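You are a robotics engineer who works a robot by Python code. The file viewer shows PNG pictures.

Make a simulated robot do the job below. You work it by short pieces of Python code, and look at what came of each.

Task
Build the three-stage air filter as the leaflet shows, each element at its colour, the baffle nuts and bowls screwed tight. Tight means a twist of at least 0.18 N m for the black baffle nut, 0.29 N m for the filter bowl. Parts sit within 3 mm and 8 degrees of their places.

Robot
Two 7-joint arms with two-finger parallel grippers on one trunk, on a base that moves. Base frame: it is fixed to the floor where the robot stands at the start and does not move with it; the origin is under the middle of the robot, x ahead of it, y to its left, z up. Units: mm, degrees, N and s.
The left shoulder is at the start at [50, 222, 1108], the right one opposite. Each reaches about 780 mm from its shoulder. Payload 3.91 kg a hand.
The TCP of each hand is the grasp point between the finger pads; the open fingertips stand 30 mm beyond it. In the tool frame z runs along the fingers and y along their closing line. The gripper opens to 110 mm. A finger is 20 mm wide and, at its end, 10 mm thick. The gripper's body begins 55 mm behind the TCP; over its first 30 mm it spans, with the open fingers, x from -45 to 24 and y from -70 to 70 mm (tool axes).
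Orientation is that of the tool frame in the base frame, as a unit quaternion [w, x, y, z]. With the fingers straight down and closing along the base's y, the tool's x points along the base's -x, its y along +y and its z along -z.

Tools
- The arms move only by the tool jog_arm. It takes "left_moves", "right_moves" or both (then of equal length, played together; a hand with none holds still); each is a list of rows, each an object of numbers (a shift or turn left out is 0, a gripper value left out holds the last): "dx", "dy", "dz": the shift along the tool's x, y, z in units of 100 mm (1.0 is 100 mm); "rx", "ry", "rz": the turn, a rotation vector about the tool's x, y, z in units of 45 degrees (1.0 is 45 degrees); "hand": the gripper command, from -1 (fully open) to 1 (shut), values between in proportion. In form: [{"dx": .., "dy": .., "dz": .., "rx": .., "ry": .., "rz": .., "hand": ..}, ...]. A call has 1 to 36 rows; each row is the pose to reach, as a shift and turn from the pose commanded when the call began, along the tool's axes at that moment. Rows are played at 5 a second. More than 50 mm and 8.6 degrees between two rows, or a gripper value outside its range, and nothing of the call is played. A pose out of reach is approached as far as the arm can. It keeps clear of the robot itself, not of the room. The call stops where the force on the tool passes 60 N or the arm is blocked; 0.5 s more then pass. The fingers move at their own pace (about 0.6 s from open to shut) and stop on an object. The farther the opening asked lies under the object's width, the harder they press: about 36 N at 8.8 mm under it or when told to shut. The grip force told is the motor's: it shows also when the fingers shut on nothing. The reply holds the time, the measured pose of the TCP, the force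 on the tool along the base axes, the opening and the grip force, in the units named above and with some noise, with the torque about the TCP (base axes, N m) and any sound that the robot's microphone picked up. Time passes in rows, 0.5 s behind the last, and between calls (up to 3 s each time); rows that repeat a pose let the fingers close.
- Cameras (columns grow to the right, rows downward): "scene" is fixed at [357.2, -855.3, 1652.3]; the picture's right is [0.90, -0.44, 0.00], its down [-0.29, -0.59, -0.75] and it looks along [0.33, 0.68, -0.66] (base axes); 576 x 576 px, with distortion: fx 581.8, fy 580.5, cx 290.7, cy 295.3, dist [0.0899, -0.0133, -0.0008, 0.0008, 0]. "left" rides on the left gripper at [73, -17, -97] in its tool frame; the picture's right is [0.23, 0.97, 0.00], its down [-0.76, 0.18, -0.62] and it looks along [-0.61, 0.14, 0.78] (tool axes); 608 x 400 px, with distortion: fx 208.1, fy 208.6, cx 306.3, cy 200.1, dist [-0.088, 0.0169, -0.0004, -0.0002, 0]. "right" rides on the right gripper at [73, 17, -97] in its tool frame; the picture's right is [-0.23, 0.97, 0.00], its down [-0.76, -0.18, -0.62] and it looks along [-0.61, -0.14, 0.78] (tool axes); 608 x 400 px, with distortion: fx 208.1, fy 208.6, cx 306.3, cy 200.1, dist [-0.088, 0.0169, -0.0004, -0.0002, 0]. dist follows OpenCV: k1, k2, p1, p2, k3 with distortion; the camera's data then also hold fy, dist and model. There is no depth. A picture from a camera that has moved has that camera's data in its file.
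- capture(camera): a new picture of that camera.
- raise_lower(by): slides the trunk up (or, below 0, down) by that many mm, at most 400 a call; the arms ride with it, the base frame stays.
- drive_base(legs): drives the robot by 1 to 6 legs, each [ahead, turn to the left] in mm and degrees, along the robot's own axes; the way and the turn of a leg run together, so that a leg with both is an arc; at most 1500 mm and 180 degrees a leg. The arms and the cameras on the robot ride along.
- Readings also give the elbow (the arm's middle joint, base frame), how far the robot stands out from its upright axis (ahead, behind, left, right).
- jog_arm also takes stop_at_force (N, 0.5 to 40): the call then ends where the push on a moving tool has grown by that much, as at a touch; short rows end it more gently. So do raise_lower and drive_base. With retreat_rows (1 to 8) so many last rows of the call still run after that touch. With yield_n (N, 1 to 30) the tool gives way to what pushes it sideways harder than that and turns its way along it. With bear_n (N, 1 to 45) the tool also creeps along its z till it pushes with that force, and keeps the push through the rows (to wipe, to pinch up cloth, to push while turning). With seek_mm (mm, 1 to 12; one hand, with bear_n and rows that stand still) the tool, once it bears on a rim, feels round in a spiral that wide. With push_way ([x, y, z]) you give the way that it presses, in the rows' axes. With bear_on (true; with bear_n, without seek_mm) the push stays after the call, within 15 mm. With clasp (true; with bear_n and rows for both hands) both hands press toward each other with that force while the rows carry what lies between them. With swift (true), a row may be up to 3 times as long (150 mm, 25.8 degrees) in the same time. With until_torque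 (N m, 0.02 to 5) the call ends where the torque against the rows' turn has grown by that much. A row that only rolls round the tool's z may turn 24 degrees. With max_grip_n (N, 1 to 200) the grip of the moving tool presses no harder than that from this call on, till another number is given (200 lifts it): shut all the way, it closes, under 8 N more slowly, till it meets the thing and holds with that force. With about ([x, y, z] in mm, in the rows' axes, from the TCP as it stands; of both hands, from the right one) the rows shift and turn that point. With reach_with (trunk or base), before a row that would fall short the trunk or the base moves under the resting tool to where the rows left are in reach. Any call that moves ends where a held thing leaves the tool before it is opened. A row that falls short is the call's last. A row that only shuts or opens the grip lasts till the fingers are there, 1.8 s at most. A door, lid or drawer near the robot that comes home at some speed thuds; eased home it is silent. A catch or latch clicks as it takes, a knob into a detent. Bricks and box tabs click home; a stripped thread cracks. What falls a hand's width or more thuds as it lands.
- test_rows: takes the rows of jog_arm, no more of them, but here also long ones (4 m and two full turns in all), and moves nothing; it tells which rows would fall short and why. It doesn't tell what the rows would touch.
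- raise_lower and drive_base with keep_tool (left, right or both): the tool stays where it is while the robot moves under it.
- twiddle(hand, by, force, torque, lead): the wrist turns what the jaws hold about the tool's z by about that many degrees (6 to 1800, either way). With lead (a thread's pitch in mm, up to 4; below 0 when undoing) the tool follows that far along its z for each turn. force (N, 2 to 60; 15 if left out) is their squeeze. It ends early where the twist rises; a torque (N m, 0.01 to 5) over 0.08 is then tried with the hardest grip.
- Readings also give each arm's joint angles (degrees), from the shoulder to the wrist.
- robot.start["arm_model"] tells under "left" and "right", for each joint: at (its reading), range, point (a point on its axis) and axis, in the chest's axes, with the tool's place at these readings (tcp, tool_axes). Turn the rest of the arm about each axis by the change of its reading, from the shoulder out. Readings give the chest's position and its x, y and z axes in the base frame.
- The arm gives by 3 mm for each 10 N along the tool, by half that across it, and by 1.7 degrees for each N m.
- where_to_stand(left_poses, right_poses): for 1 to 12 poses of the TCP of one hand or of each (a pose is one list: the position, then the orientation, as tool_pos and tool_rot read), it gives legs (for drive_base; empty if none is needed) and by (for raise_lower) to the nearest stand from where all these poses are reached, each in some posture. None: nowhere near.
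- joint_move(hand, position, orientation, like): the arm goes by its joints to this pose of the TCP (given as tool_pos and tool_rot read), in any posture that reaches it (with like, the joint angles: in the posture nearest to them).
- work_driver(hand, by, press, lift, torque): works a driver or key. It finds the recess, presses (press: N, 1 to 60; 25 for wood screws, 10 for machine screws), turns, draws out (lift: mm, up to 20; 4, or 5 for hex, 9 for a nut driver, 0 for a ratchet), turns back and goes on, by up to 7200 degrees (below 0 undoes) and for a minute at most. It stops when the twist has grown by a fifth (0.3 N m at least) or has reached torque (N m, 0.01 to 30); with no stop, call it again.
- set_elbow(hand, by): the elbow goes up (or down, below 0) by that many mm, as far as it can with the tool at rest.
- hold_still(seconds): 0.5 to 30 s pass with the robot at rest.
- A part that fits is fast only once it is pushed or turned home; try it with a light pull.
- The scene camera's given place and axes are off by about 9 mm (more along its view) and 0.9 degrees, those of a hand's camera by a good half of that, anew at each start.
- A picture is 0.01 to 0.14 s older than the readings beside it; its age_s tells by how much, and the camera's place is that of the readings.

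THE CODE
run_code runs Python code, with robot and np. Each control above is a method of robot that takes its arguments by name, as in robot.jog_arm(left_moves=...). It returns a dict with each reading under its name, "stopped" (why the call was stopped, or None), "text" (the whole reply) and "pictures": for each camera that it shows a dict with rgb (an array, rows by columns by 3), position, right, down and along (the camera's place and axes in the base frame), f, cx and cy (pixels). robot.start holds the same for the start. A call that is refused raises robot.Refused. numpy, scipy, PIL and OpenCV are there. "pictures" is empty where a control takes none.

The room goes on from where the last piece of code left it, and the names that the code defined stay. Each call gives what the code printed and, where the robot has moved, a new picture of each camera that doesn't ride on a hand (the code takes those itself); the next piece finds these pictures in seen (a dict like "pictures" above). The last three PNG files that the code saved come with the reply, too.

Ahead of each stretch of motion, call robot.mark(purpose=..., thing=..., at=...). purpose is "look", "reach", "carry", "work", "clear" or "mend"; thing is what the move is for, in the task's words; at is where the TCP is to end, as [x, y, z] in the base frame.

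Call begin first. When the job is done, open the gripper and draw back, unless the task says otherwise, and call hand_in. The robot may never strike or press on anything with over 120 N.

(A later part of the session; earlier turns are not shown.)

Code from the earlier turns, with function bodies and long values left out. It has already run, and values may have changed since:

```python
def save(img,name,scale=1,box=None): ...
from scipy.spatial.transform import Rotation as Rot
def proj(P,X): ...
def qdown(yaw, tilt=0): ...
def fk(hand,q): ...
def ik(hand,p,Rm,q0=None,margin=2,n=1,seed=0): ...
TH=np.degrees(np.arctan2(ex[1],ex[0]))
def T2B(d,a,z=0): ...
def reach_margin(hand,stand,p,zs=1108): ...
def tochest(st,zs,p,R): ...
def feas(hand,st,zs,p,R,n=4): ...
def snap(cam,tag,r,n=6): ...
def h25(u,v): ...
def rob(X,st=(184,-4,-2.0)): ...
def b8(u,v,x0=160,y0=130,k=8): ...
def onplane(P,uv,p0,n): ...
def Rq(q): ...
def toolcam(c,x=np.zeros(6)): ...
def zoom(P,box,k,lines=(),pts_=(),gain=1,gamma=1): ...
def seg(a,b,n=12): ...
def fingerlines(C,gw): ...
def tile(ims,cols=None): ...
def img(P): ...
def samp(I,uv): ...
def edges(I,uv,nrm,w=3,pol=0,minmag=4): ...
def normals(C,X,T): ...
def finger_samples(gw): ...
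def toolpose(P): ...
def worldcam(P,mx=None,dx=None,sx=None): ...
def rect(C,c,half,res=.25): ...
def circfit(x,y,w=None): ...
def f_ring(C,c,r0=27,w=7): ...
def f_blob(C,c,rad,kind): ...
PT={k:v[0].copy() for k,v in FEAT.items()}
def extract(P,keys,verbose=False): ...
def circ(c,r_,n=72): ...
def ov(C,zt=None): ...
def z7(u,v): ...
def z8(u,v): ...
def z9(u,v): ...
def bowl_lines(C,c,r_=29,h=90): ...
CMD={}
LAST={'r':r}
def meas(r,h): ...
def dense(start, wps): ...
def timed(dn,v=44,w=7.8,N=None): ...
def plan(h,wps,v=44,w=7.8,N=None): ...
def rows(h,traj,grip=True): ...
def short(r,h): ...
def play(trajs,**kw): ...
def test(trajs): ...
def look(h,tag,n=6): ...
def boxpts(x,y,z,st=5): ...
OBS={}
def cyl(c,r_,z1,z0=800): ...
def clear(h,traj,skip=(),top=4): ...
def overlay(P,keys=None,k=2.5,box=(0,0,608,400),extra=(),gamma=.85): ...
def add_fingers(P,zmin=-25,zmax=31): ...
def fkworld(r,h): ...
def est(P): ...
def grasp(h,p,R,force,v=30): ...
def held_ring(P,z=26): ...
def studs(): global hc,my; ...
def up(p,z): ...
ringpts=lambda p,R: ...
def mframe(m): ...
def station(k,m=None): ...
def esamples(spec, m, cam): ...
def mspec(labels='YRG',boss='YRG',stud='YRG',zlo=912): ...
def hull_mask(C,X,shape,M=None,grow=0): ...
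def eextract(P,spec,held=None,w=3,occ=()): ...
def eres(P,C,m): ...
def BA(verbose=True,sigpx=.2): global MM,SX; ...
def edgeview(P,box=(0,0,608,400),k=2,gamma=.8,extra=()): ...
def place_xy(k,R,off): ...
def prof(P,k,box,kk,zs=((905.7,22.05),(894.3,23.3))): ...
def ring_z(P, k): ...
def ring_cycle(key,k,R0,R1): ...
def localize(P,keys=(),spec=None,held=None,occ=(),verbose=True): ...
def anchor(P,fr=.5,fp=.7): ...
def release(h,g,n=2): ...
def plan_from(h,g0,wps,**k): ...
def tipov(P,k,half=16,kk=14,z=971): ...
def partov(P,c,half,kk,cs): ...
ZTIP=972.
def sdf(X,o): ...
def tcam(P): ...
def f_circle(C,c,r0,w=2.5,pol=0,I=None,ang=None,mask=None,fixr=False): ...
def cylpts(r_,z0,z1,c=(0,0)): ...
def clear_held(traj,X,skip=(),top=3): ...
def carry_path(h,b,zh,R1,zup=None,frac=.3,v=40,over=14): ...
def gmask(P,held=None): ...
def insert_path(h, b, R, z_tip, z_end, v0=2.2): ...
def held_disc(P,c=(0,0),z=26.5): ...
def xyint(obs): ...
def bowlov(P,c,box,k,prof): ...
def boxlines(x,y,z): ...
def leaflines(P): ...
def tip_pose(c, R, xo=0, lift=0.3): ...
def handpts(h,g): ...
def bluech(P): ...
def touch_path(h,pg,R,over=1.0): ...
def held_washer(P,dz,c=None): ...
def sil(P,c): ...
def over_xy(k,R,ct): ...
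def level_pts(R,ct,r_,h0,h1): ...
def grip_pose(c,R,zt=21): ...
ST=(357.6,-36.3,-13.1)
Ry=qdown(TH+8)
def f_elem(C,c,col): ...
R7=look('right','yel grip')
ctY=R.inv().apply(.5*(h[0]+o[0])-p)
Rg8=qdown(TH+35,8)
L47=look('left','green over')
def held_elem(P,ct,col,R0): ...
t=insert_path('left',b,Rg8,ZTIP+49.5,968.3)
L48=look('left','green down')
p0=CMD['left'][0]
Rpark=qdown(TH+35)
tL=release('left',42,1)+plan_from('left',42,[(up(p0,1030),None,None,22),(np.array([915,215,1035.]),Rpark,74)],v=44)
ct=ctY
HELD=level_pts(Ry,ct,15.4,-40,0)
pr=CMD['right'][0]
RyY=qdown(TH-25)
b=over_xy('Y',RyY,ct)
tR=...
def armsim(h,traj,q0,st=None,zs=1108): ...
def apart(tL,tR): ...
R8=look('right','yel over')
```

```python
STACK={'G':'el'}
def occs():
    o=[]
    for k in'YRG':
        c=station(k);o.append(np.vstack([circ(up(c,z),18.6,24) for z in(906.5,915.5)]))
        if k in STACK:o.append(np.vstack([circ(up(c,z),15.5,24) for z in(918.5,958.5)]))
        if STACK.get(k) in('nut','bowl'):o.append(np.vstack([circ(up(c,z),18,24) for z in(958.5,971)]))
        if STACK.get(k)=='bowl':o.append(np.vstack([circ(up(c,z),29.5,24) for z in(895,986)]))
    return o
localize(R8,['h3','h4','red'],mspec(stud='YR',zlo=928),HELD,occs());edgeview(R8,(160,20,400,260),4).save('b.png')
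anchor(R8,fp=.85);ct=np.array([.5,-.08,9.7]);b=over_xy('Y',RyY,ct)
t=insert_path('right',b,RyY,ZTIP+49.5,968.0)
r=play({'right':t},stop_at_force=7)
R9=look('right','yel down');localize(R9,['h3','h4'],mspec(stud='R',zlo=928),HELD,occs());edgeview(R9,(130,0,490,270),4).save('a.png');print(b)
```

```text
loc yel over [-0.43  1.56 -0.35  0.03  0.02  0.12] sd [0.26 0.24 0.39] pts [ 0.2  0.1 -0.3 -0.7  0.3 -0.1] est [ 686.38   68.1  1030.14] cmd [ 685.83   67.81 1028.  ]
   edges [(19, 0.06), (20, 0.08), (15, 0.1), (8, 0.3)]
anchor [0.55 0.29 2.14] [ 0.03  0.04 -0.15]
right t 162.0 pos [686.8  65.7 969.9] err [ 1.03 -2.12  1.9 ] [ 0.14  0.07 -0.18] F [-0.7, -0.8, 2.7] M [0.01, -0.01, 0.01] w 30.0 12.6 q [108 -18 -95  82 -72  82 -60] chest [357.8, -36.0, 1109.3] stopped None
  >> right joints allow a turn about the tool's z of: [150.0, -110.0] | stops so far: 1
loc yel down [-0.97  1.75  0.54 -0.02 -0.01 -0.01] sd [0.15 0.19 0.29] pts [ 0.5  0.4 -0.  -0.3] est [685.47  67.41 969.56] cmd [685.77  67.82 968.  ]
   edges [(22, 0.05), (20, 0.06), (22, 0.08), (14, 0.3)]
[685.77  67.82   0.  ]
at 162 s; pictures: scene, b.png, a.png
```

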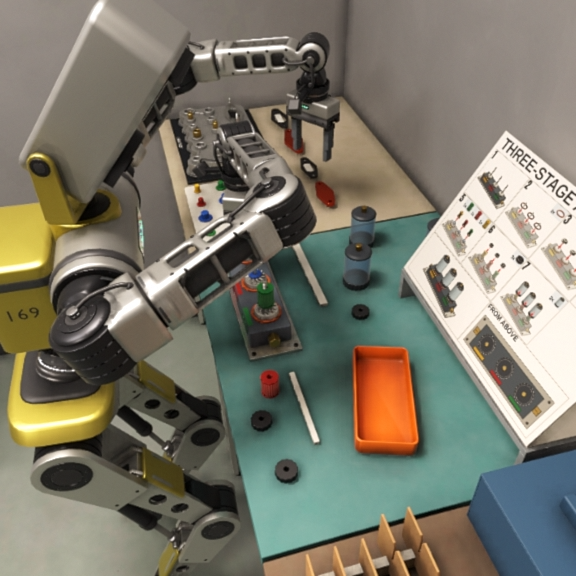

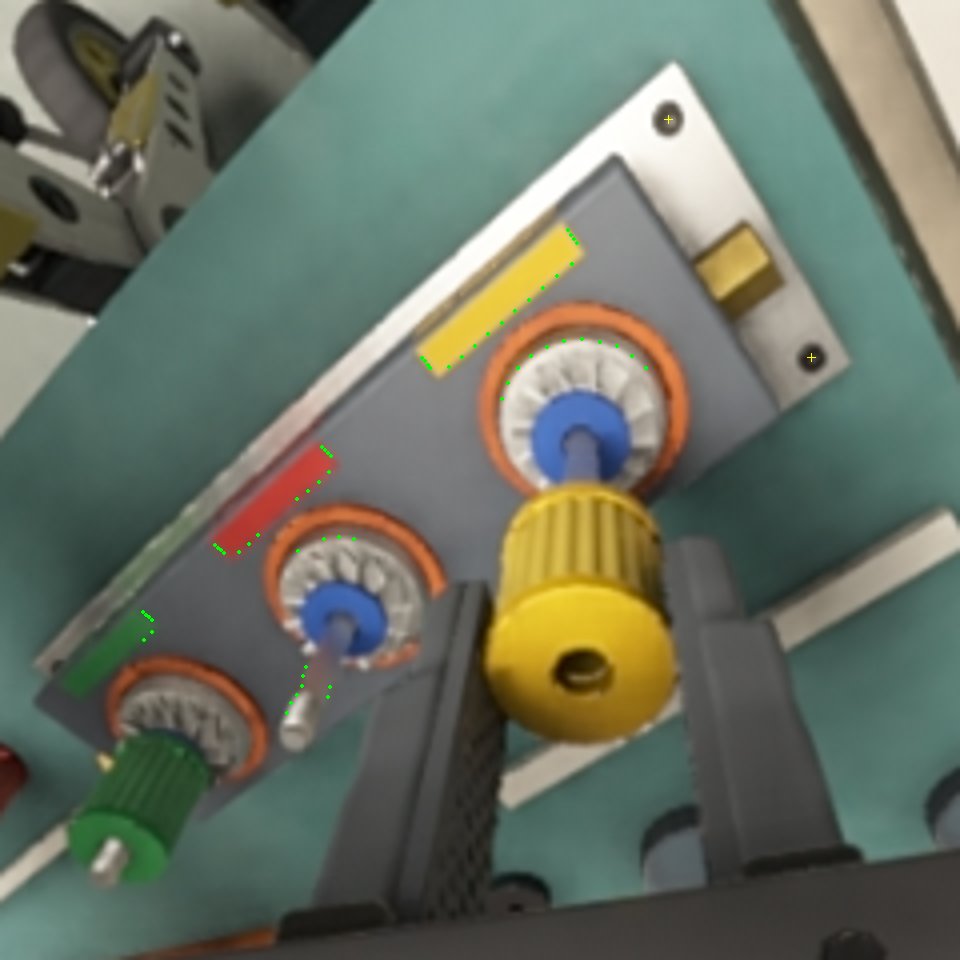

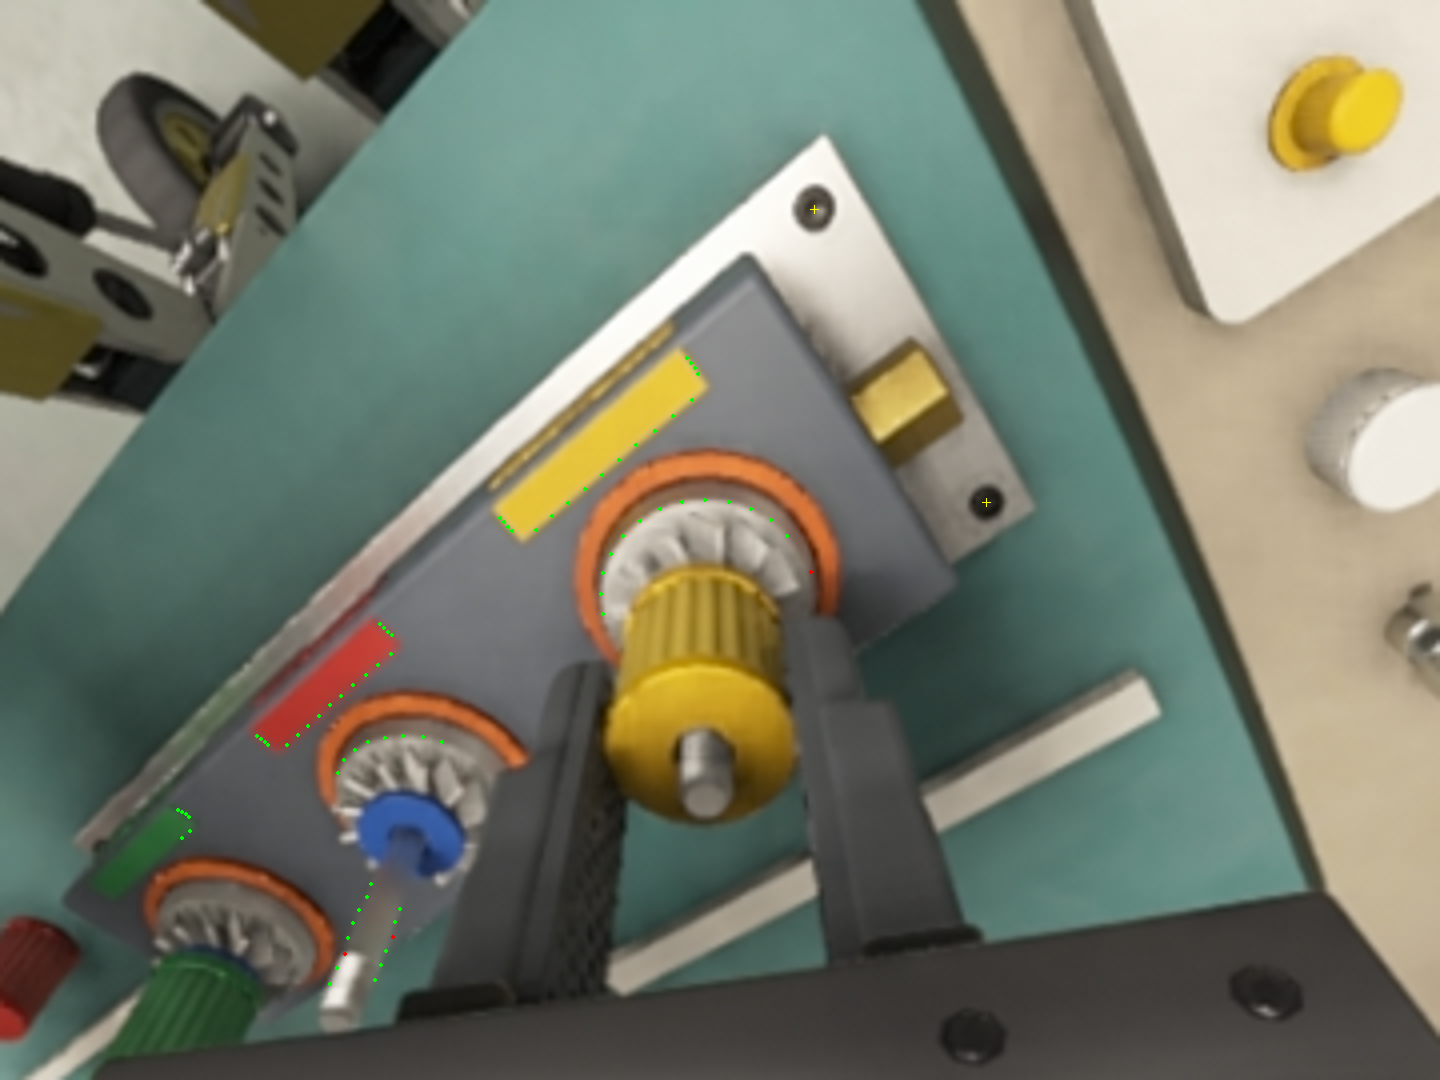

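```python
import inspect
h='right'
STACK['Y']='el';OBS['elY']=cyl(station('Y'),15.5,958.5)
print(OBS['elG'],OBS['red'],OBS['nutB'])
Rred=qdown(TH+30)
p0=CMD[h][0];pr=PT['red']
t=release(h,42,1)+plan_from(h,42,[(up(p0,1030),None,50,30),(up(.25*p0+.75*pr,1035),None,None,45),(up(pr,1000),Rred,None,30),(up(pr,936),None,None)])
for x in t:print(x[0].round(0),round(x[2],1))
clear(h,t[3:],top=6);test({h:t})
clear(h,[(up(pr,897),Rred,50)],skip=('red',))
```

```text
('cyl', array([ 652.78, -109.  ]), 15.5, 800, 958.6) ('cyl', array([ 595.98, -248.97]), 16, 800, 887) ('cyl', array([ 556.31, -301.66]), 19, 800, 859)
[686.  68. 968.] 42.0
[686.  68. 983.] 44.0
[ 685.   66. 1014.] 48.2
[ 675.   31. 1031.] 50.0
[ 664.  -10. 1032.] 50.0
[ 652.  -51. 1033.] 50.0
[ 640.  -93. 1033.] 50.0
[ 628. -134. 1034.] 50.0
[ 619. -168. 1030.] 50.0
[ 613. -186. 1026.] 50.0
[ 610. -200. 1021.] 50.0
[ 606. -211. 1016.] 50.0
[ 603. -222. 1011.] 50.0
[ 600. -233. 1004.] 50.0
[ 597. -243.  989.] 50.0
[ 596. -247.  960.] 50.0
[ 596. -247.  942.] 50.0
[ 596. -247.  936.] 50.0
clear: red/fingers 18, studY/fingers 26, studR/fingers 28, studG/fingers 30, elY/fingers 40, elG/fingers 43
test: 18 rows; every row is in reach
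clear: nutB/fingers 27, plate/fingers 40, mani/fingers 58, mani/body 66
at 162 s; pictures: scene
```

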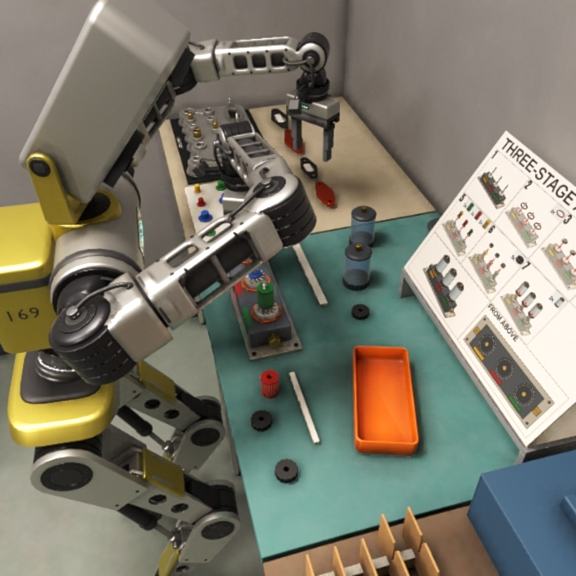

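```python
robot.mark(purpose='reach',thing='red element',at=[float(x) for x in up(pr,897)])
r=play({h:t})
P=R10=look(h,'R10')
localize(P,['h1','h2'],mspec('G','G','G',zlo=960),None,occs())
hh,oo=f_elem(worldcam(P),PT['red'],'red');print(hh,oo)
edgeview(P)
```

```text
right t 166.2 pos [ 596.6 -246.5  935.8] err [ 0.54  0.47 -0.2 ] [-0.13  0.09 -0.32] F [-0.5, -0.3, -0.1] M [-0.04, -0.03, 0.02] w 49.9 0.0 q [  95   51  -91  139  -86   90 -124] chest [358.7, -36.1, 1108.8] stopped None
  >> right joints allow a turn about the tool's z of: [290.0, -40.0] | stops so far: 1
loc R10 [-0.13  0.61 -0.53  0.04  0.03  0.01] sd [0.45 0.7  0.69] pts [-1.5 -0.  10.5 -3.5] est [ 596.17 -246.98  935.54] cmd [ 596.06 -246.97  936.  ]
   edges [(4, 0.25), (4, 0.18)]
(array([ 595.41, -246.18,  887.35]), 4.27, 0.2, 60) (array([ 595.58, -246.33,  887.35]), 15.37, 0.07, 28)
at 166 s; pictures: scene
```

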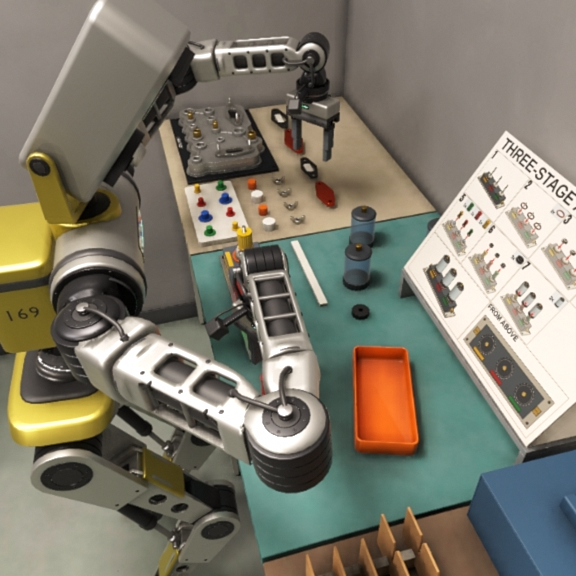

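```python
im=edgeview(P);print(type(im))
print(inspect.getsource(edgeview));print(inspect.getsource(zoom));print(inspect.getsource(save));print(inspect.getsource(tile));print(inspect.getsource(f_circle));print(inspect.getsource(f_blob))
save(im,'a.png') if im is not None else None
p,R=est(P);print(R.inv().apply(oo[0]-p))
```

```text
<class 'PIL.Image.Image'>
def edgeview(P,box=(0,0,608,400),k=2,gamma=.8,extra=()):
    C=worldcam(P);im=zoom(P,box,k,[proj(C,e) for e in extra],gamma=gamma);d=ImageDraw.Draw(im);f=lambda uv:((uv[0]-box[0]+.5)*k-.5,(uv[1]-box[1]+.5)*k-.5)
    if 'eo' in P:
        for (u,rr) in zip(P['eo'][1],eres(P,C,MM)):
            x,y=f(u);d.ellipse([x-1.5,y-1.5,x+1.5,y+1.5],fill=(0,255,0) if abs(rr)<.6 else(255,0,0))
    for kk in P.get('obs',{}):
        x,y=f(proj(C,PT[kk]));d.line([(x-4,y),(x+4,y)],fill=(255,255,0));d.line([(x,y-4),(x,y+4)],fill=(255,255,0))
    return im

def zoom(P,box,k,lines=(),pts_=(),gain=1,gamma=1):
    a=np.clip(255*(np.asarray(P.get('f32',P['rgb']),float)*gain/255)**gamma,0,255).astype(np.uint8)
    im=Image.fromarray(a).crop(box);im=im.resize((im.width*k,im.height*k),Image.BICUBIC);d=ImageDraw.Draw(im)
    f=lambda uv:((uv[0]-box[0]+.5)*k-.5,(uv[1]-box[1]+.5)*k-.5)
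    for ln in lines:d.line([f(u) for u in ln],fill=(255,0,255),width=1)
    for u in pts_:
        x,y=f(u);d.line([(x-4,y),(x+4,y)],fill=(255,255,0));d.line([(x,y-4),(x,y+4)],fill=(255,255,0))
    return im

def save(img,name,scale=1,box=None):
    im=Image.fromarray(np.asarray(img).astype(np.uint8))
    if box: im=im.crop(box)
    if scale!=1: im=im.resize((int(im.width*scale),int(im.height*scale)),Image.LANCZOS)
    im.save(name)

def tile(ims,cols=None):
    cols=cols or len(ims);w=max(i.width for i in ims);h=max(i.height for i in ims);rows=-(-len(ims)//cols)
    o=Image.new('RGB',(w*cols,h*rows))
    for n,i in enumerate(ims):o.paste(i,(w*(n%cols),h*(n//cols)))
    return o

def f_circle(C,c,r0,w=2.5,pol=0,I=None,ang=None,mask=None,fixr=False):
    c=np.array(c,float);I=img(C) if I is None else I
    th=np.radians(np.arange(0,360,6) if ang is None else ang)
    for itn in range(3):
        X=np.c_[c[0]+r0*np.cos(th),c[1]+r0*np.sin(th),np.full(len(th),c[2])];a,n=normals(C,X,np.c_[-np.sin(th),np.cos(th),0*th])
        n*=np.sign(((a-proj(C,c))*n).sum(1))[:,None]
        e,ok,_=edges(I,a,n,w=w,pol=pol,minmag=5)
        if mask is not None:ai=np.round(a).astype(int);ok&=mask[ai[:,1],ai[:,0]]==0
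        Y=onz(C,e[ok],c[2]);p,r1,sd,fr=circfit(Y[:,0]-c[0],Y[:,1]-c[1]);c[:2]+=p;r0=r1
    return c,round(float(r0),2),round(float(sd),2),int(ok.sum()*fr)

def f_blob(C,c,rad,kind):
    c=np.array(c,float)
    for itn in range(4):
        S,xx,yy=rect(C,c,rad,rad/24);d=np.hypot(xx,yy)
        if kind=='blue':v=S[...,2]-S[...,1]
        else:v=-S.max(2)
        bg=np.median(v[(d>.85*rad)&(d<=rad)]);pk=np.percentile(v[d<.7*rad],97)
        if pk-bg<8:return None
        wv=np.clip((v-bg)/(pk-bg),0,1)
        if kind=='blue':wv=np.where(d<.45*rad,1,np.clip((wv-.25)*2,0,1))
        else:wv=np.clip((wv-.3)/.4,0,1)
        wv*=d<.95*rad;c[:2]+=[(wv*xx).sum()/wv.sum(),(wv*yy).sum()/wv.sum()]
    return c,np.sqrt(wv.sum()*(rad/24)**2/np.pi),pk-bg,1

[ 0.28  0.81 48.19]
at 166 s; pictures: a.png
```

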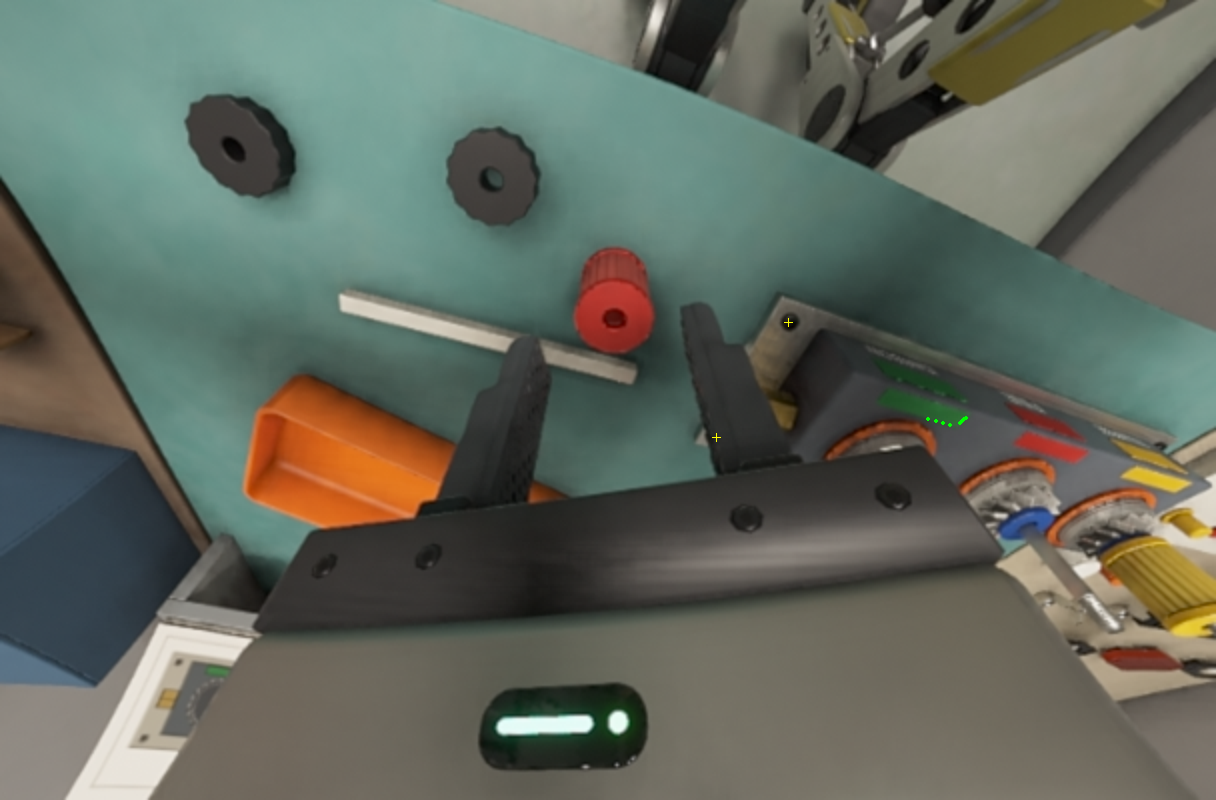

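```python
p0,R0=CMD[h]
pg=p0+R0.apply([0.28,0.81,38.5]);print(pg)
r=grasp(h,pg,R0,14)
P=R11=look(h,'R11');localize(P,['h1'])
held_elem(P,np.array([0.3,0,9.7]),'red',R0)
OBS.pop('red')
RrR=qdown(TH);ct=np.array([.3,0,9.7])
b=over_xy('R',RrR,ct)
tt=plan(h,[(up(CMD[h][0],985),None,None,35),(up(.72*CMD[h][0]+.28*b,1046),None,None,40),(up(b,1046),RrR,None,20),(up(b,1028),None,None)],v=40)
HELD=level_pts(RrR,ct,15.3,-40,0)
for x in tt:print(x[0].round(0))
clear(h,tt);clear_held(tt,HELD);test({h:tt})
```

```text
[ 595.53 -246.3   897.5 ]
right t 168.6 pos [ 594.7 -247.6  896.4] err [-0.83 -1.3  -1.1 ] [-0.15  0.21 -0.32] F [0.0, -0.3, -0.3] M [-0.01, 0.0, -0.02] w 30.4 13.3 q [  89   51  -95  140  -94   87 -123] chest [358.7, -36.1, 1108.8] stopped None
  >> right joints allow a turn about the tool's z of: [290.0, -50.0] | stops so far: 1
loc R11 [ 0.28  0.33  0.41  0.01 -0.   -0.  ] sd [0.57 0.62 0.86] pts [0.1 0.1] est [ 595.1  -247.8   896.72] cmd [ 595.53 -246.3   897.5 ]
red (3.99, 0.03, 20) (15.12, 0.04, 24) [-0.73 -0.1   9.7 ] [-1.49 -0.08  9.7 ]
[ 596. -246.  911.]
[ 596. -246.  938.]
[ 597. -243.  976.]
[ 603. -223. 1007.]
[ 612. -196. 1031.]
[ 623. -162. 1045.]
[ 635. -126. 1046.]
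[ 647.  -90. 1046.]
[ 658.  -54. 1046.]
[ 667.  -28. 1045.]
[ 669.  -21. 1033.]
[ 669.  -21. 1028.]
clear: studR/fingers 24, nutB/fingers 40, studG/fingers 42, elG/fingers 55
held clear: studR 6, studG 24, nutB 33
test: 12 rows; every row is in reach
at 169 s; pictures: scene
```

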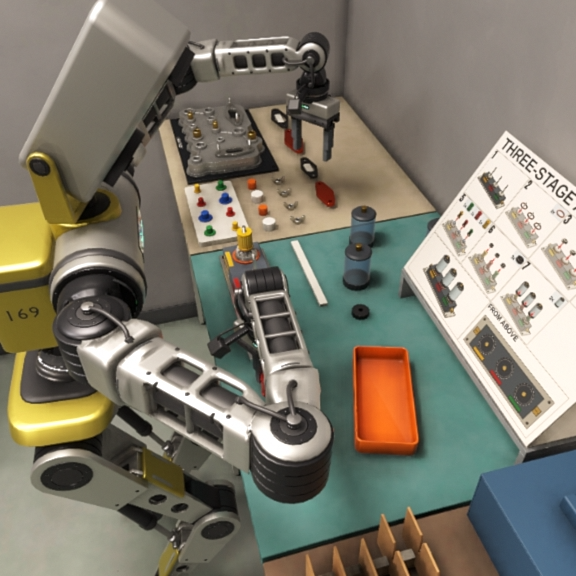

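```python
ct=np.array([-.85,-.1,9.35]);b=over_xy('R',RrR,ct)
tt=plan(h,[(up(CMD[h][0],985),None,None,35),(up(.72*CMD[h][0]+.28*b,1046),None,None,40),(up(b,1046),RrR,None,20),(up(b,1028),None,None)],v=40)
HELD=level_pts(RrR,ct,15.3,-40,0)
robot.mark(purpose='carry',thing='red element',at=[float(x) for x in up(b,969.5)])
r=play({h:tt})
P=R12=look(h,'R12');localize(P,['h1','h3'],mspec('YRG','YRG','R',zlo=922),HELD,occs())
held_elem(P,ct,'red',RrR)
p,R=est(P);print('elem top',p+R.apply(ct),'bottom',p+R.apply(ct+[0,0,40]),'stud',station('R'))
save(edgeview(P),'a.png')
```

```text
right t 171.3 pos [ 668.3  -19.7 1027.4] err [ 0.07  0.53 -0.6 ] [ 0.    0.   -0.21] F [-1.0, -0.2, -0.6] M [0.03, -0.02, -0.02] w 30.3 12.8 q [112   0 -88  99 -68  88 -83] chest [358.7, -36.1, 1108.3] stopped None
  >> right joints allow a turn about the tool's z of: [230.0, -90.0] | stops so far: 1
loc R12 [ 0.02  0.5   0.48  0.01 -0.03  0.06] sd [0.27 0.26 0.32] pts [0.4 0.3 0.2 0.5] est [ 668.94  -19.43 1027.2 ] cmd [ 668.23  -20.23 1028.  ]
   edges [(23, 0.11), (20, 0.16), (28, 0.07)]
red (4.52, 0.07, 48) (15.0, 0.09, 31) [-1.09 -0.37  9.35] [-1.41 -0.26  9.35]
elem top [ 669.77  -19.68 1017.85] bottom [669.81 -19.68 977.85] stud [669.05 -20.48   0.  ]
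at 171 s; pictures: scene, a.png
```

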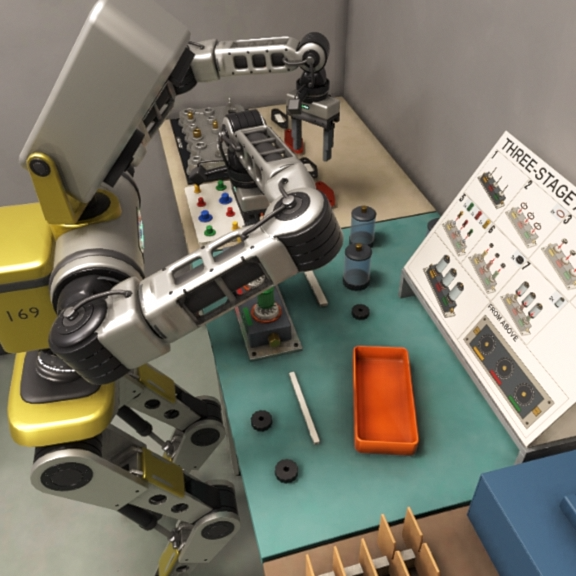

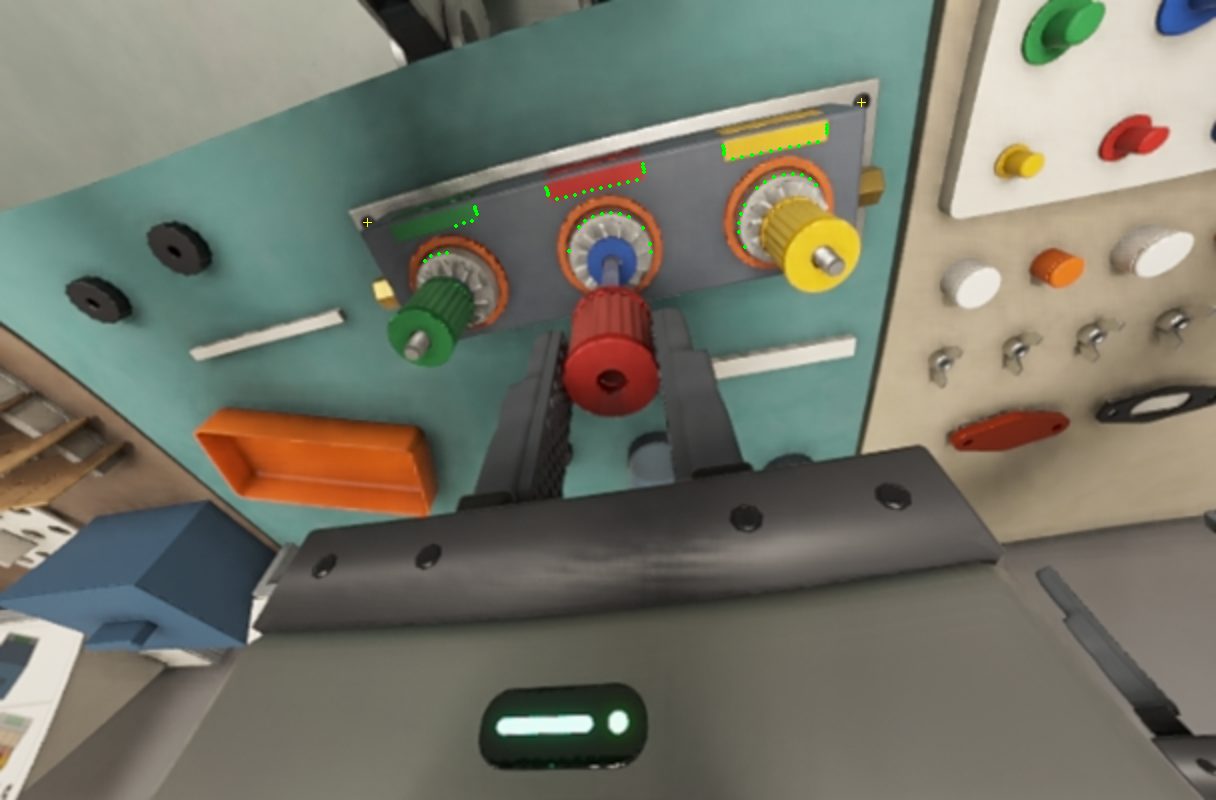

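```python
anchor(P,fp=.85)
ct=np.array([-1.2,-.3,9.35]);b=over_xy('R',RrR,ct)
ti=insert_path(h,b,RrR,ZTIP+49.4,968.3)
robot.mark(purpose='carry',thing='red element',at=[float(x) for x in up(b,969)])
r=play({h:ti},stop_at_force=7)
P=R13=look(h,'R13');localize(P,['h1','h3'],mspec('YRG','YRG','',zlo=922),HELD,occs())
held_elem(P,ct,'red',RrR)
save(edgeview(P),'a.png')
```

```text
anchor [ 0.71  0.8  -0.8 ] [ 0.01 -0.06 -0.13]
right t 175.0 pos [667.9 -21.7 968.9] err [-0.02 -1.73  0.6 ] [ 0.    0.   -0.21] F [0.4, 1.4, 0.8] M [0.03, -0.01, -0.01] w 30.3 13.1 q [106   0 -94 103 -75  83 -81] chest [358.9, -36.0, 1108.3] stopped None
  >> right joints allow a turn about the tool's z of: [270.0, -90.0] | stops so far: 1
loc R13 [-0.92  1.49  0.42  0.05  0.01  0.04] sd [0.17 0.16 0.22] pts [ 0.5 -2.  -0.1  0.2] est [667.26 -20.68 968.77] cmd [667.92 -19.97 968.3 ]
   edges [(23, 0.12), (20, 0.19), (37, 0.07)]
red (4.7, 0.09, 38) (14.92, 0.05, 26) [-1.08 -0.15  9.35] [-1.69 -0.34  9.35]
at 175 s; pictures: scene, a.png
```

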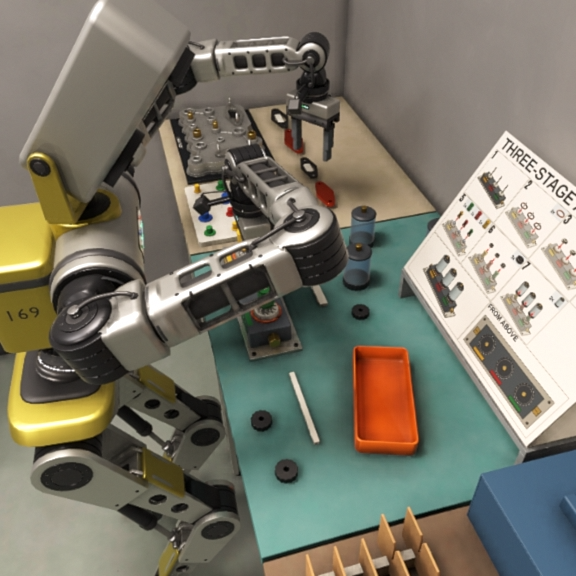

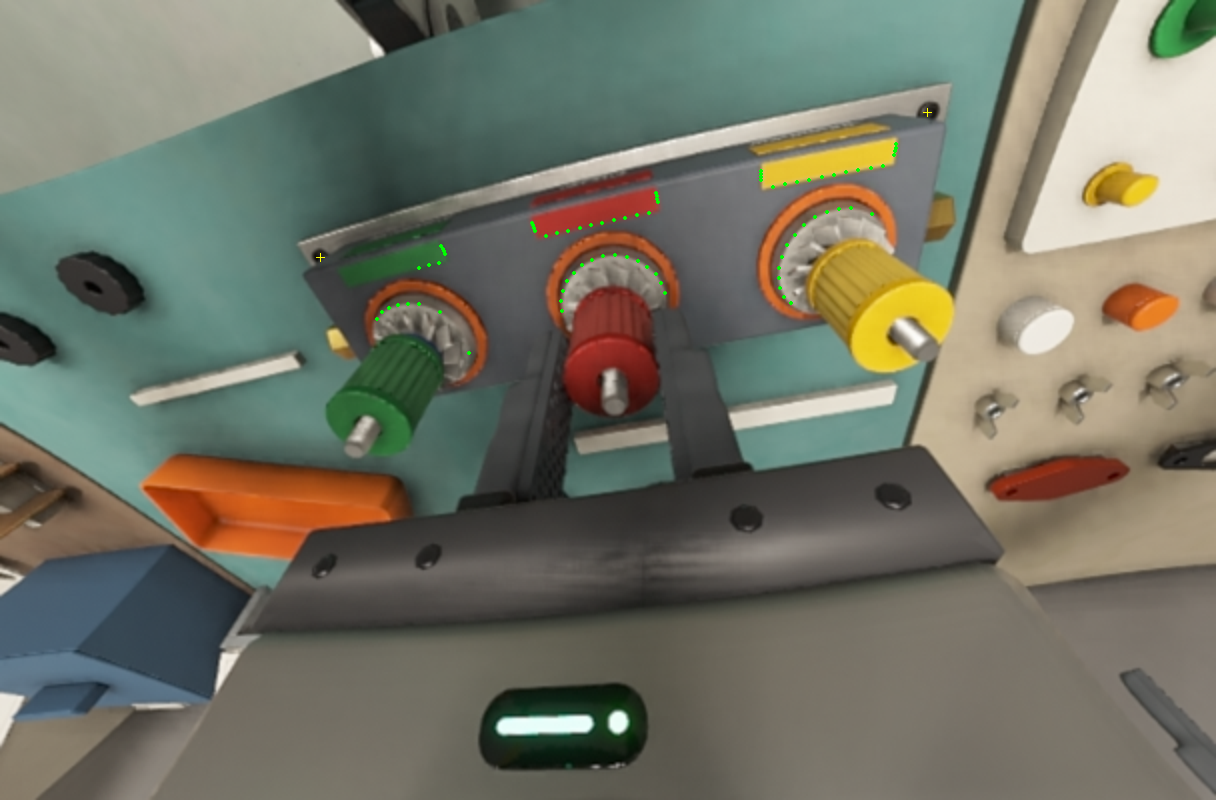

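```python
STACK['R']='el';OBS['elR']=cyl(station('R'),15.5,959)
pn=PT['nutC'];p0=CMD[h][0]
for dy in (15,30,45,60):
    print(dy,end=' ');clear(h,[(up(pn,881),qdown(TH+dy),50)],skip=('nutC',))
Rn=qdown(TH+45)
t=release(h,42,1)+plan_from(h,42,[(up(p0,1030),None,50,30),(up(pn,1025),Rn,None,60),(up(pn,915),None,None)])
for x in t:print(x[0].round(0),round(x[2],1))
clear(h,t[3:],top=6);test({h:t})
q=armsim(h,t,LAST['r']['right_joint angles']);print(np.round(q[-1][0]),q[-1][1])
```

```text
15 clear: bowl1/body 7, bowl1/fingers 27, bowl1d/body 27, bowl1d/fingers 49
30 clear: bowl1/body 17, bowl1d/body 31, bowl1/fingers 33, leaf/body 55
45 clear: bowl1/body 19, bowl1d/body 33, bowl1/fingers 43, leaf/body 49
60 clear: bowl1/body 25, leaf/body 41, bowl1d/body 42, bowl1/fingers 52
[668. -20. 968.] 42.0
[668. -20. 983.] 43.9
[ 669.  -21. 1012.] 47.9
[ 693.  -39. 1029.] 50.0
[ 720.  -60. 1028.] 50.0
[ 747.  -81. 1028.] 50.0
[ 774. -102. 1027.] 50.0
[ 801. -123. 1025.] 50.0
[ 827. -143. 1007.] 50.0
[ 835. -150.  968.] 50.0
[ 835. -150.  938.] 50.0
[ 835. -150.  920.] 50.0
[ 835. -150.  915.] 50.0
clear: nutC/fingers 24, studR/fingers 28, elR/fingers 38, bowl1/fingers 45, studG/fingers 48, elG/fingers 48
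test: 13 rows; every row is in reach
[  93.    9.  -95.   74.  -86.   86. -164.] 0.04200584235088003
at 175 s; pictures: scene
```

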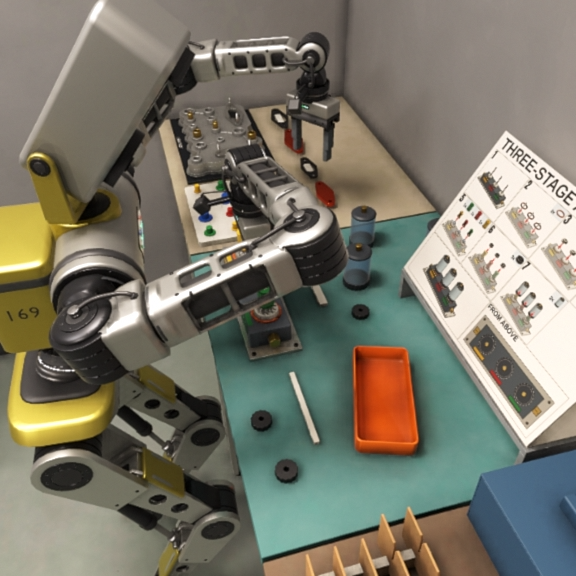

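```python
Rn=qdown(TH+35)
t=release(h,42,1)+plan_from(h,42,[(up(p0,1030),None,50,30),(up(pn,1025),Rn,None,60),(up(pn,915),None,None)])
robot.mark(purpose='reach',thing='black baffle nut',at=[float(x) for x in up(pn,881)])
r=play({h:t})
P=R14=look(h,'R14')
save(zoom(P,(0,0,608,400),2,[proj(worldcam(P),circ(pn,17.5,36))],gamma=.8),'a.png')
```

```text
right t 178.0 pos [ 834.  -152.1  914.6] err [-0.94 -2.43 -0.4 ] [ 0.16 -0.2   0.05] F [0.4, 0.3, 0.2] M [0.01, 0.0, 0.01] w 49.6 0.0 q [  94   10  -97   75  -85   85 -154] chest [358.0, -36.0, 1108.3] stopped None
  >> right joints allow a turn about the tool's z of: [330.0, -10.0] | stops so far: 1
at 178 s; pictures: scene, a.png
```

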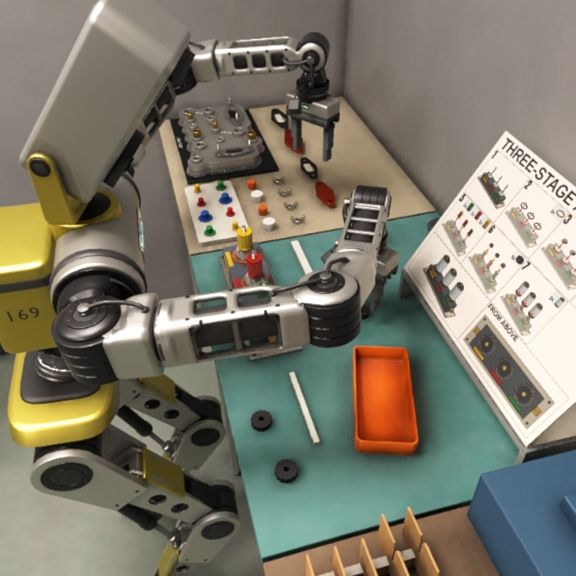

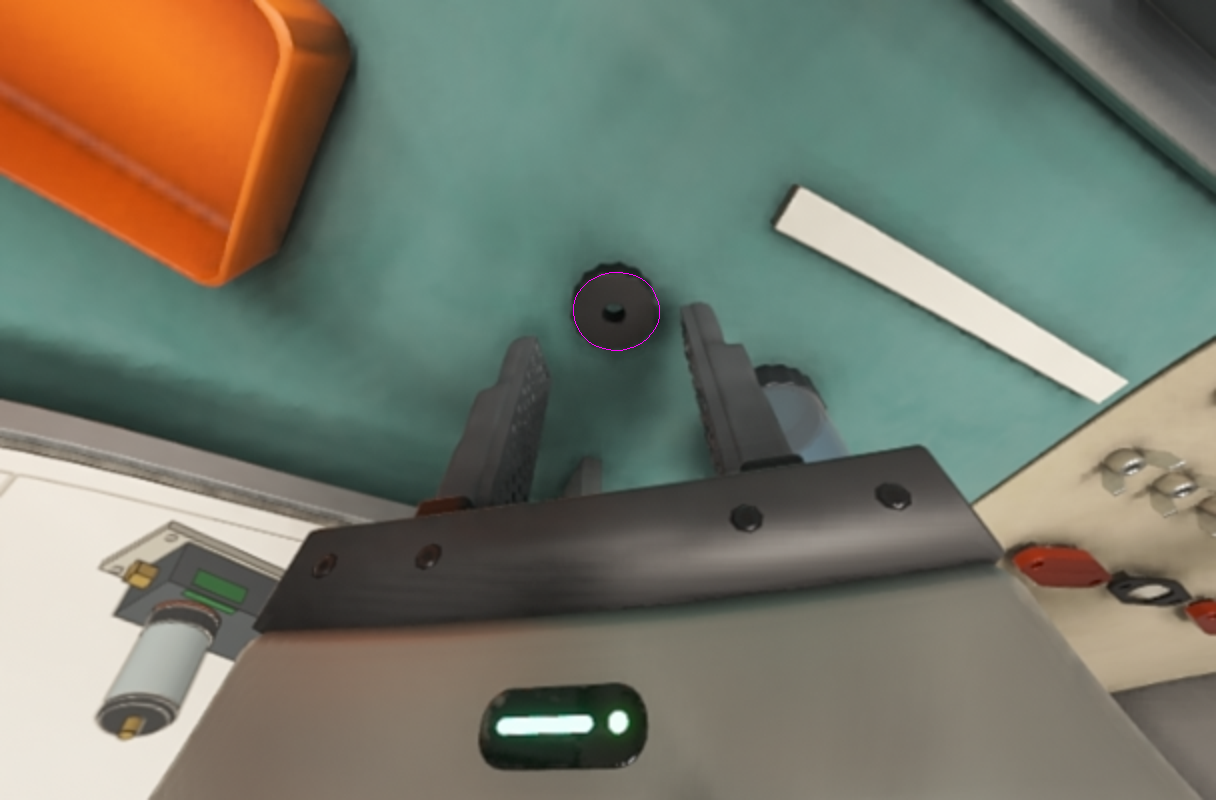

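```python
def f_nut(C,c,hgt=11.4,span=84):
    I=img(C)[...,1];c=np.array(c,float);d=c-C['position'];a0=np.degrees(np.arctan2(d[1],d[0]))
    o=f_circle(C,c,17.,pol=1,I=I,w=3,ang=a0+np.arange(-span,span+1,3))
    o2=f_circle(C,c-[0,0,hgt],17.,pol=1,I=I,w=3,ang=a0+180+np.arange(-span,span+1,3))
    return o,o2
C=worldcam(P);o,o2=f_nut(C,pn);print(o,o2)
hh=f_circle(C,o[0],4.3,pol=1,I=img(C)[...,0],w=2);print(hh)
p,R=est(P);print([R.inv().apply(x[0]-p) for x in (o,o2,hh)])
uv=proj(C,pn).astype(int);box=(uv[0]-35,uv[1]-35,uv[0]+35,uv[1]+35)
save(tile([zoom(P,box,9,[],gamma=.5),zoom(P,box,9,[proj(C,circ(o[0],o[1],48)),proj(C,circ(o2[0],o2[1],48)),proj(C,circ(hh[0],hh[1],48))],gamma=.5)]),'a.png')
```

```text
(array([ 834.54, -150.9 ,  858.93]), 17.78, 0.33, 43) (array([ 835.87, -150.81,  847.53]), 17.74, 0.27, 57)
(array([ 834.65, -150.97,  858.93]), 4.68, 0.17, 42)
[array([-0.61,  0.67, 55.15]), array([-1.8 ,  0.19, 66.56]), array([-0.68,  0.57, 55.15])]
at 178 s; pictures: a.png
```

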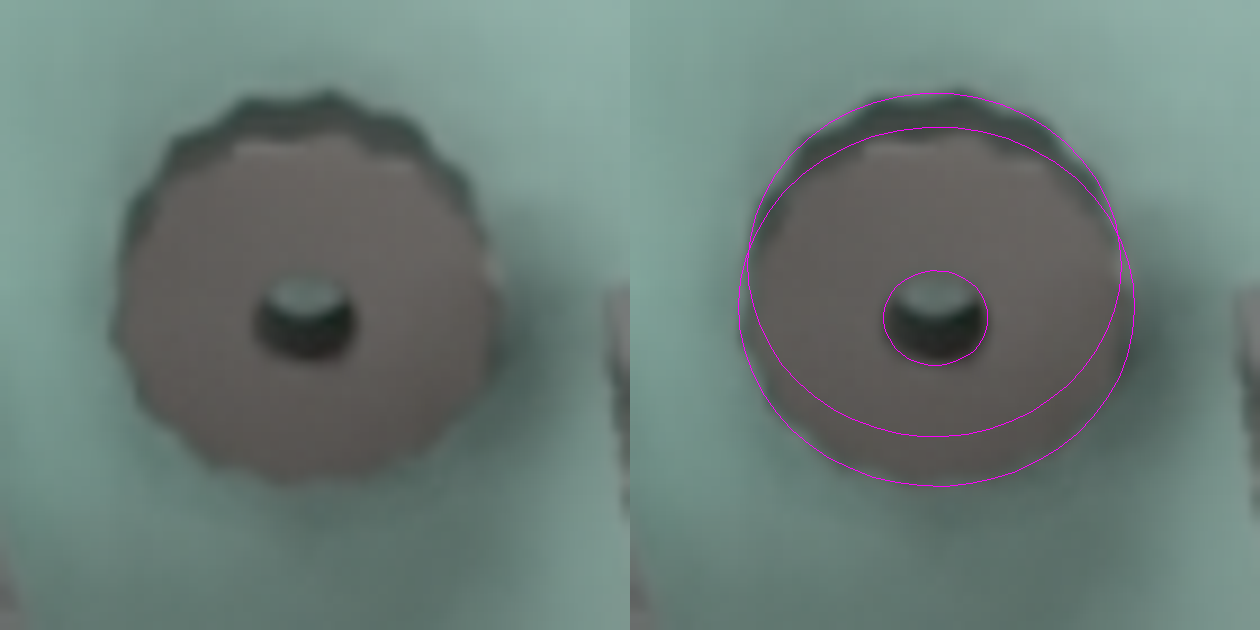

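```python
p0,R0=CMD[h]
pg=p0+R0.apply([-1.0,0.5,32.8]);print(pg)
r=grasp(h,pg,R0,20)
P=R15=look(h,'R15')
def held_nut(P,ct):
    p,R=est(P);C=worldcam(P);c=p+R.apply(ct);o,o2=f_nut(C,c,span=45);hh=f_circle(C,c,4.5,pol=0,I=img(C)[...,0],w=2)
    print('nut',o[1:],o2[1:],hh[1:],[R.inv().apply(x[0]-p) for x in (o,o2,hh)])
    uv=proj(C,c).astype(int);box=(uv[0]-45,uv[1]-45,uv[0]+45,uv[1]+45)
    return tile([zoom(P,box,7,[],gamma=.5),zoom(P,box,7,[proj(C,circ(c,17.6,48)),proj(C,circ(c-[0,0,11.4],17.6,48)),proj(C,circ(c,4.5,48))],gamma=.5)])
save(held_nut(P,np.array([0,0,22.4])),'a.png')
```

```text
[ 835.64 -148.8   882.2 ]
right t 180.0 pos [ 833.9 -150.2  882.6] err [-1.74 -1.4   0.4 ] [ 0.27 -0.18  0.05] F [-0.4, -0.8, 0.0] M [-0.02, 0.0, 0.02] w 35.3 17.7 q [  91   10  -98   74  -87   82 -154] chest [358.0, -35.9, 1108.3] stopped None
  >> right joints allow a turn about the tool's z of: [330.0, -10.0] | stops so far: 1
Traceback (most recent call last):
  File "code44", line 16, in f_circle
    Y=onz(C,e[ok],c[2]);p,r1,sd,fr=circfit(Y[:,0]-c[0],Y[:,1]-c[1]);c[:2]+=p;r0=r1
  File "code3", line 23, in onz
    d=ray(P,uv); o=np.asarray(P['position'],float)
  File "code3", line 13, in ray
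    n=undist(P,uv); d=np.c_[n,np.ones(len(n))]@Rof(P); d/=np.linalg.norm(d,axis=1)[:,None]
  File "code3", line 11, in undist
    return cv2.undistortPointsIter(uv,Kof(P),np.asarray(P['dist'],float),None,None,(cv2.TERM_CRITERIA_COUNT|cv2.TERM_CRITERIA_EPS,100,1e-9)).reshape(-1,2)
           ~~~~~~~~~~~~~~~~~~~~~~~^^^^^^^^^^^^^^^^^^^^^^^^^^^^^^^^^^^^^^^^^^^^^^^^^^^^^^^^^^^^^^^^^^^^^^^^^^^^^^^^^^^^^^^^^^^^^^^^^^^^^^^^^^
cv2.error: OpenCV(4.12.0) /io/opencv/modules/calib3d/src/undistort.dispatch.cpp:347: error: (-215:Assertion failed) CV_IS_MAT(_src) && CV_IS_MAT(_dst) && (_src->rows == 1 || _src->cols == 1) && (_dst->rows == 1 || _dst->cols == 1) && _src->cols + _src->rows - 1 == _dst->rows + _dst->cols - 1 && (CV_MAT_TYPE(_src->type) == CV_32FC2 || CV_MAT_TYPE(_src->type) == CV_64FC2) && (CV_MAT_TYPE(_dst->type) == CV_32FC2 || CV_MAT_TYPE(_dst->type) == CV_64FC2) in function 'cvUndistortPointsInternal'
at 180 s; pictures: scene
```

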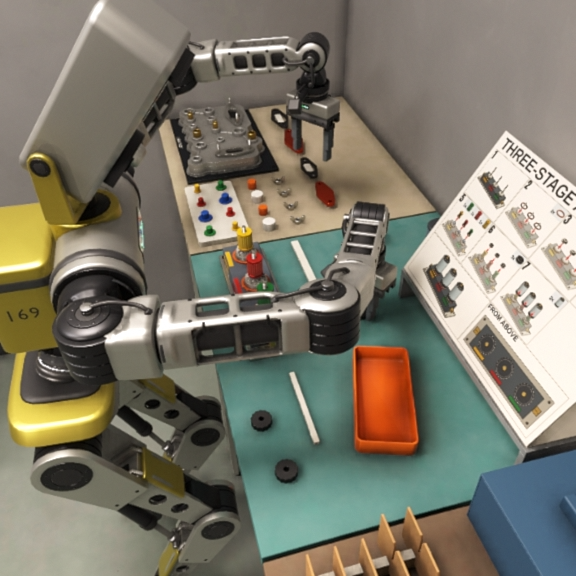

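```python
p,R=est(P);C=worldcam(P);print(p)
c=p+R.apply([0,0,p[2]-858.9]);uv=proj(C,c).astype(int);box=(uv[0]-45,uv[1]-45,uv[0]+45,uv[1]+45)
save(tile([zoom(P,box,7,[],gamma=.5),zoom(P,box,7,[proj(C,circ(c,17.6,48)),proj(C,circ(c-[0,0,11.4],17.6,48)),proj(C,circ(c,4.5,48))],gamma=.5)]),'a.png')
```

```text
[ 835.04 -151.14  882.43]
at 180 s; pictures: a.png
```

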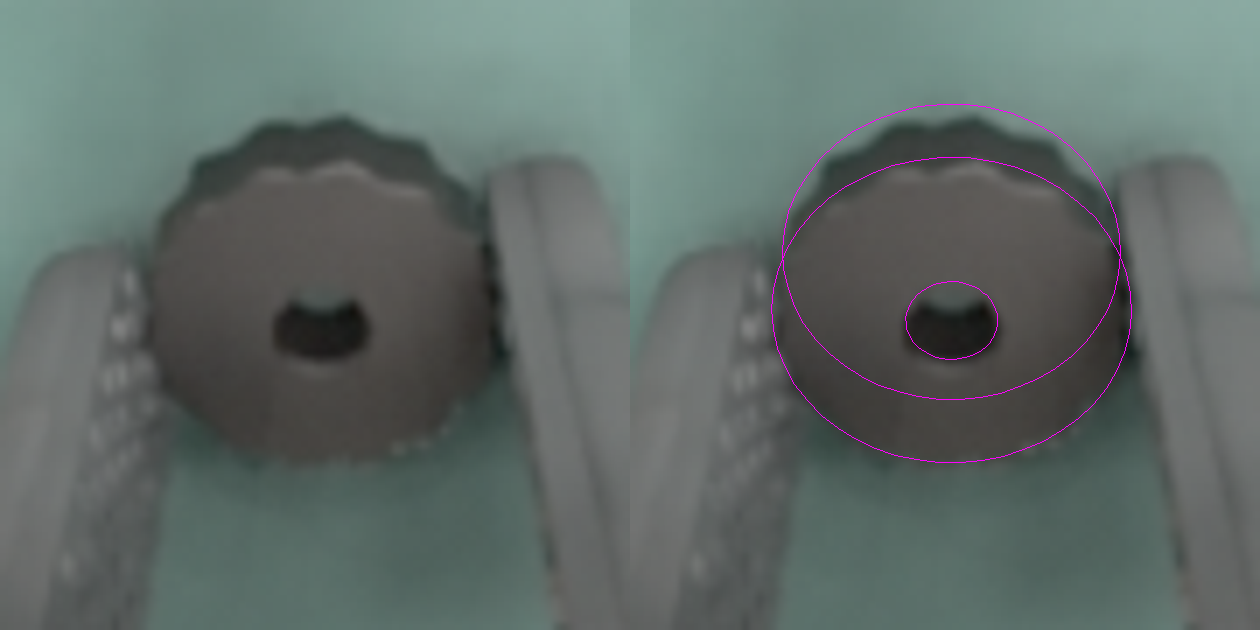

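```python
OBS.pop('nutC')
ct=np.array([-.8,-.1,23.8]);Rs=qdown(TH+70);b=over_xy('Y',Rs,ct)
p0=CMD[h][0]
tt=plan(h,[(up(p0,1000),None,None,45),(up(.7*p0+.3*b,1034),None,None,40),(up(b,1032),Rs,None,20),(up(b,1014),None,None)],v=40)
HELD=level_pts(Rs,ct,17.7,-11.4,0)
for x in tt:print(x[0].round(0))
clear(h,tt);clear_held(tt,HELD);test({h:tt})
q=armsim(h,tt,LAST['r']['right_joint angles']);print(np.round(q[-1][0]),q[-1][1])
# full stroke test
ts=[(up(b,1006),qdown(TH+70-24*i),0.) for i in range(1,14)]
test({h:tt+ts})
```

```text
[ 836. -149.  896.]
[ 836. -149.  923.]
[ 836. -149.  961.]
[ 829. -139.  996.]
[ 812. -114. 1018.]
[ 791.  -85. 1029.]
[ 770.  -54. 1034.]
[ 748.  -23. 1033.]
[ 727.    7. 1033.]
[ 705.   38. 1032.]
[ 689.   61. 1031.]
[ 685.   67. 1019.]
[ 685.   67. 1014.]
clear: studY/fingers 10, elY/fingers 23, bowl1/body 27, bowl1d/body 34
held clear: studY 7, elY 20, bowl1 49
test: 13 rows; every row is in reach
[ 106.  -18.  -85.   79.  -75.   93. -155.] 0.05414311183518119
test: 26 rows; right hand would fall short: row 22, 23, 24, 25, 26 (row 22: joint 7 at its end (1 is at the shoulder); short by 2.0 mm and 124.0 degrees; another posture of the arm reaches the last pose; with reach_with the robot looks for a place from which the rows are in reach)
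at 180 s; pictures: scene
```

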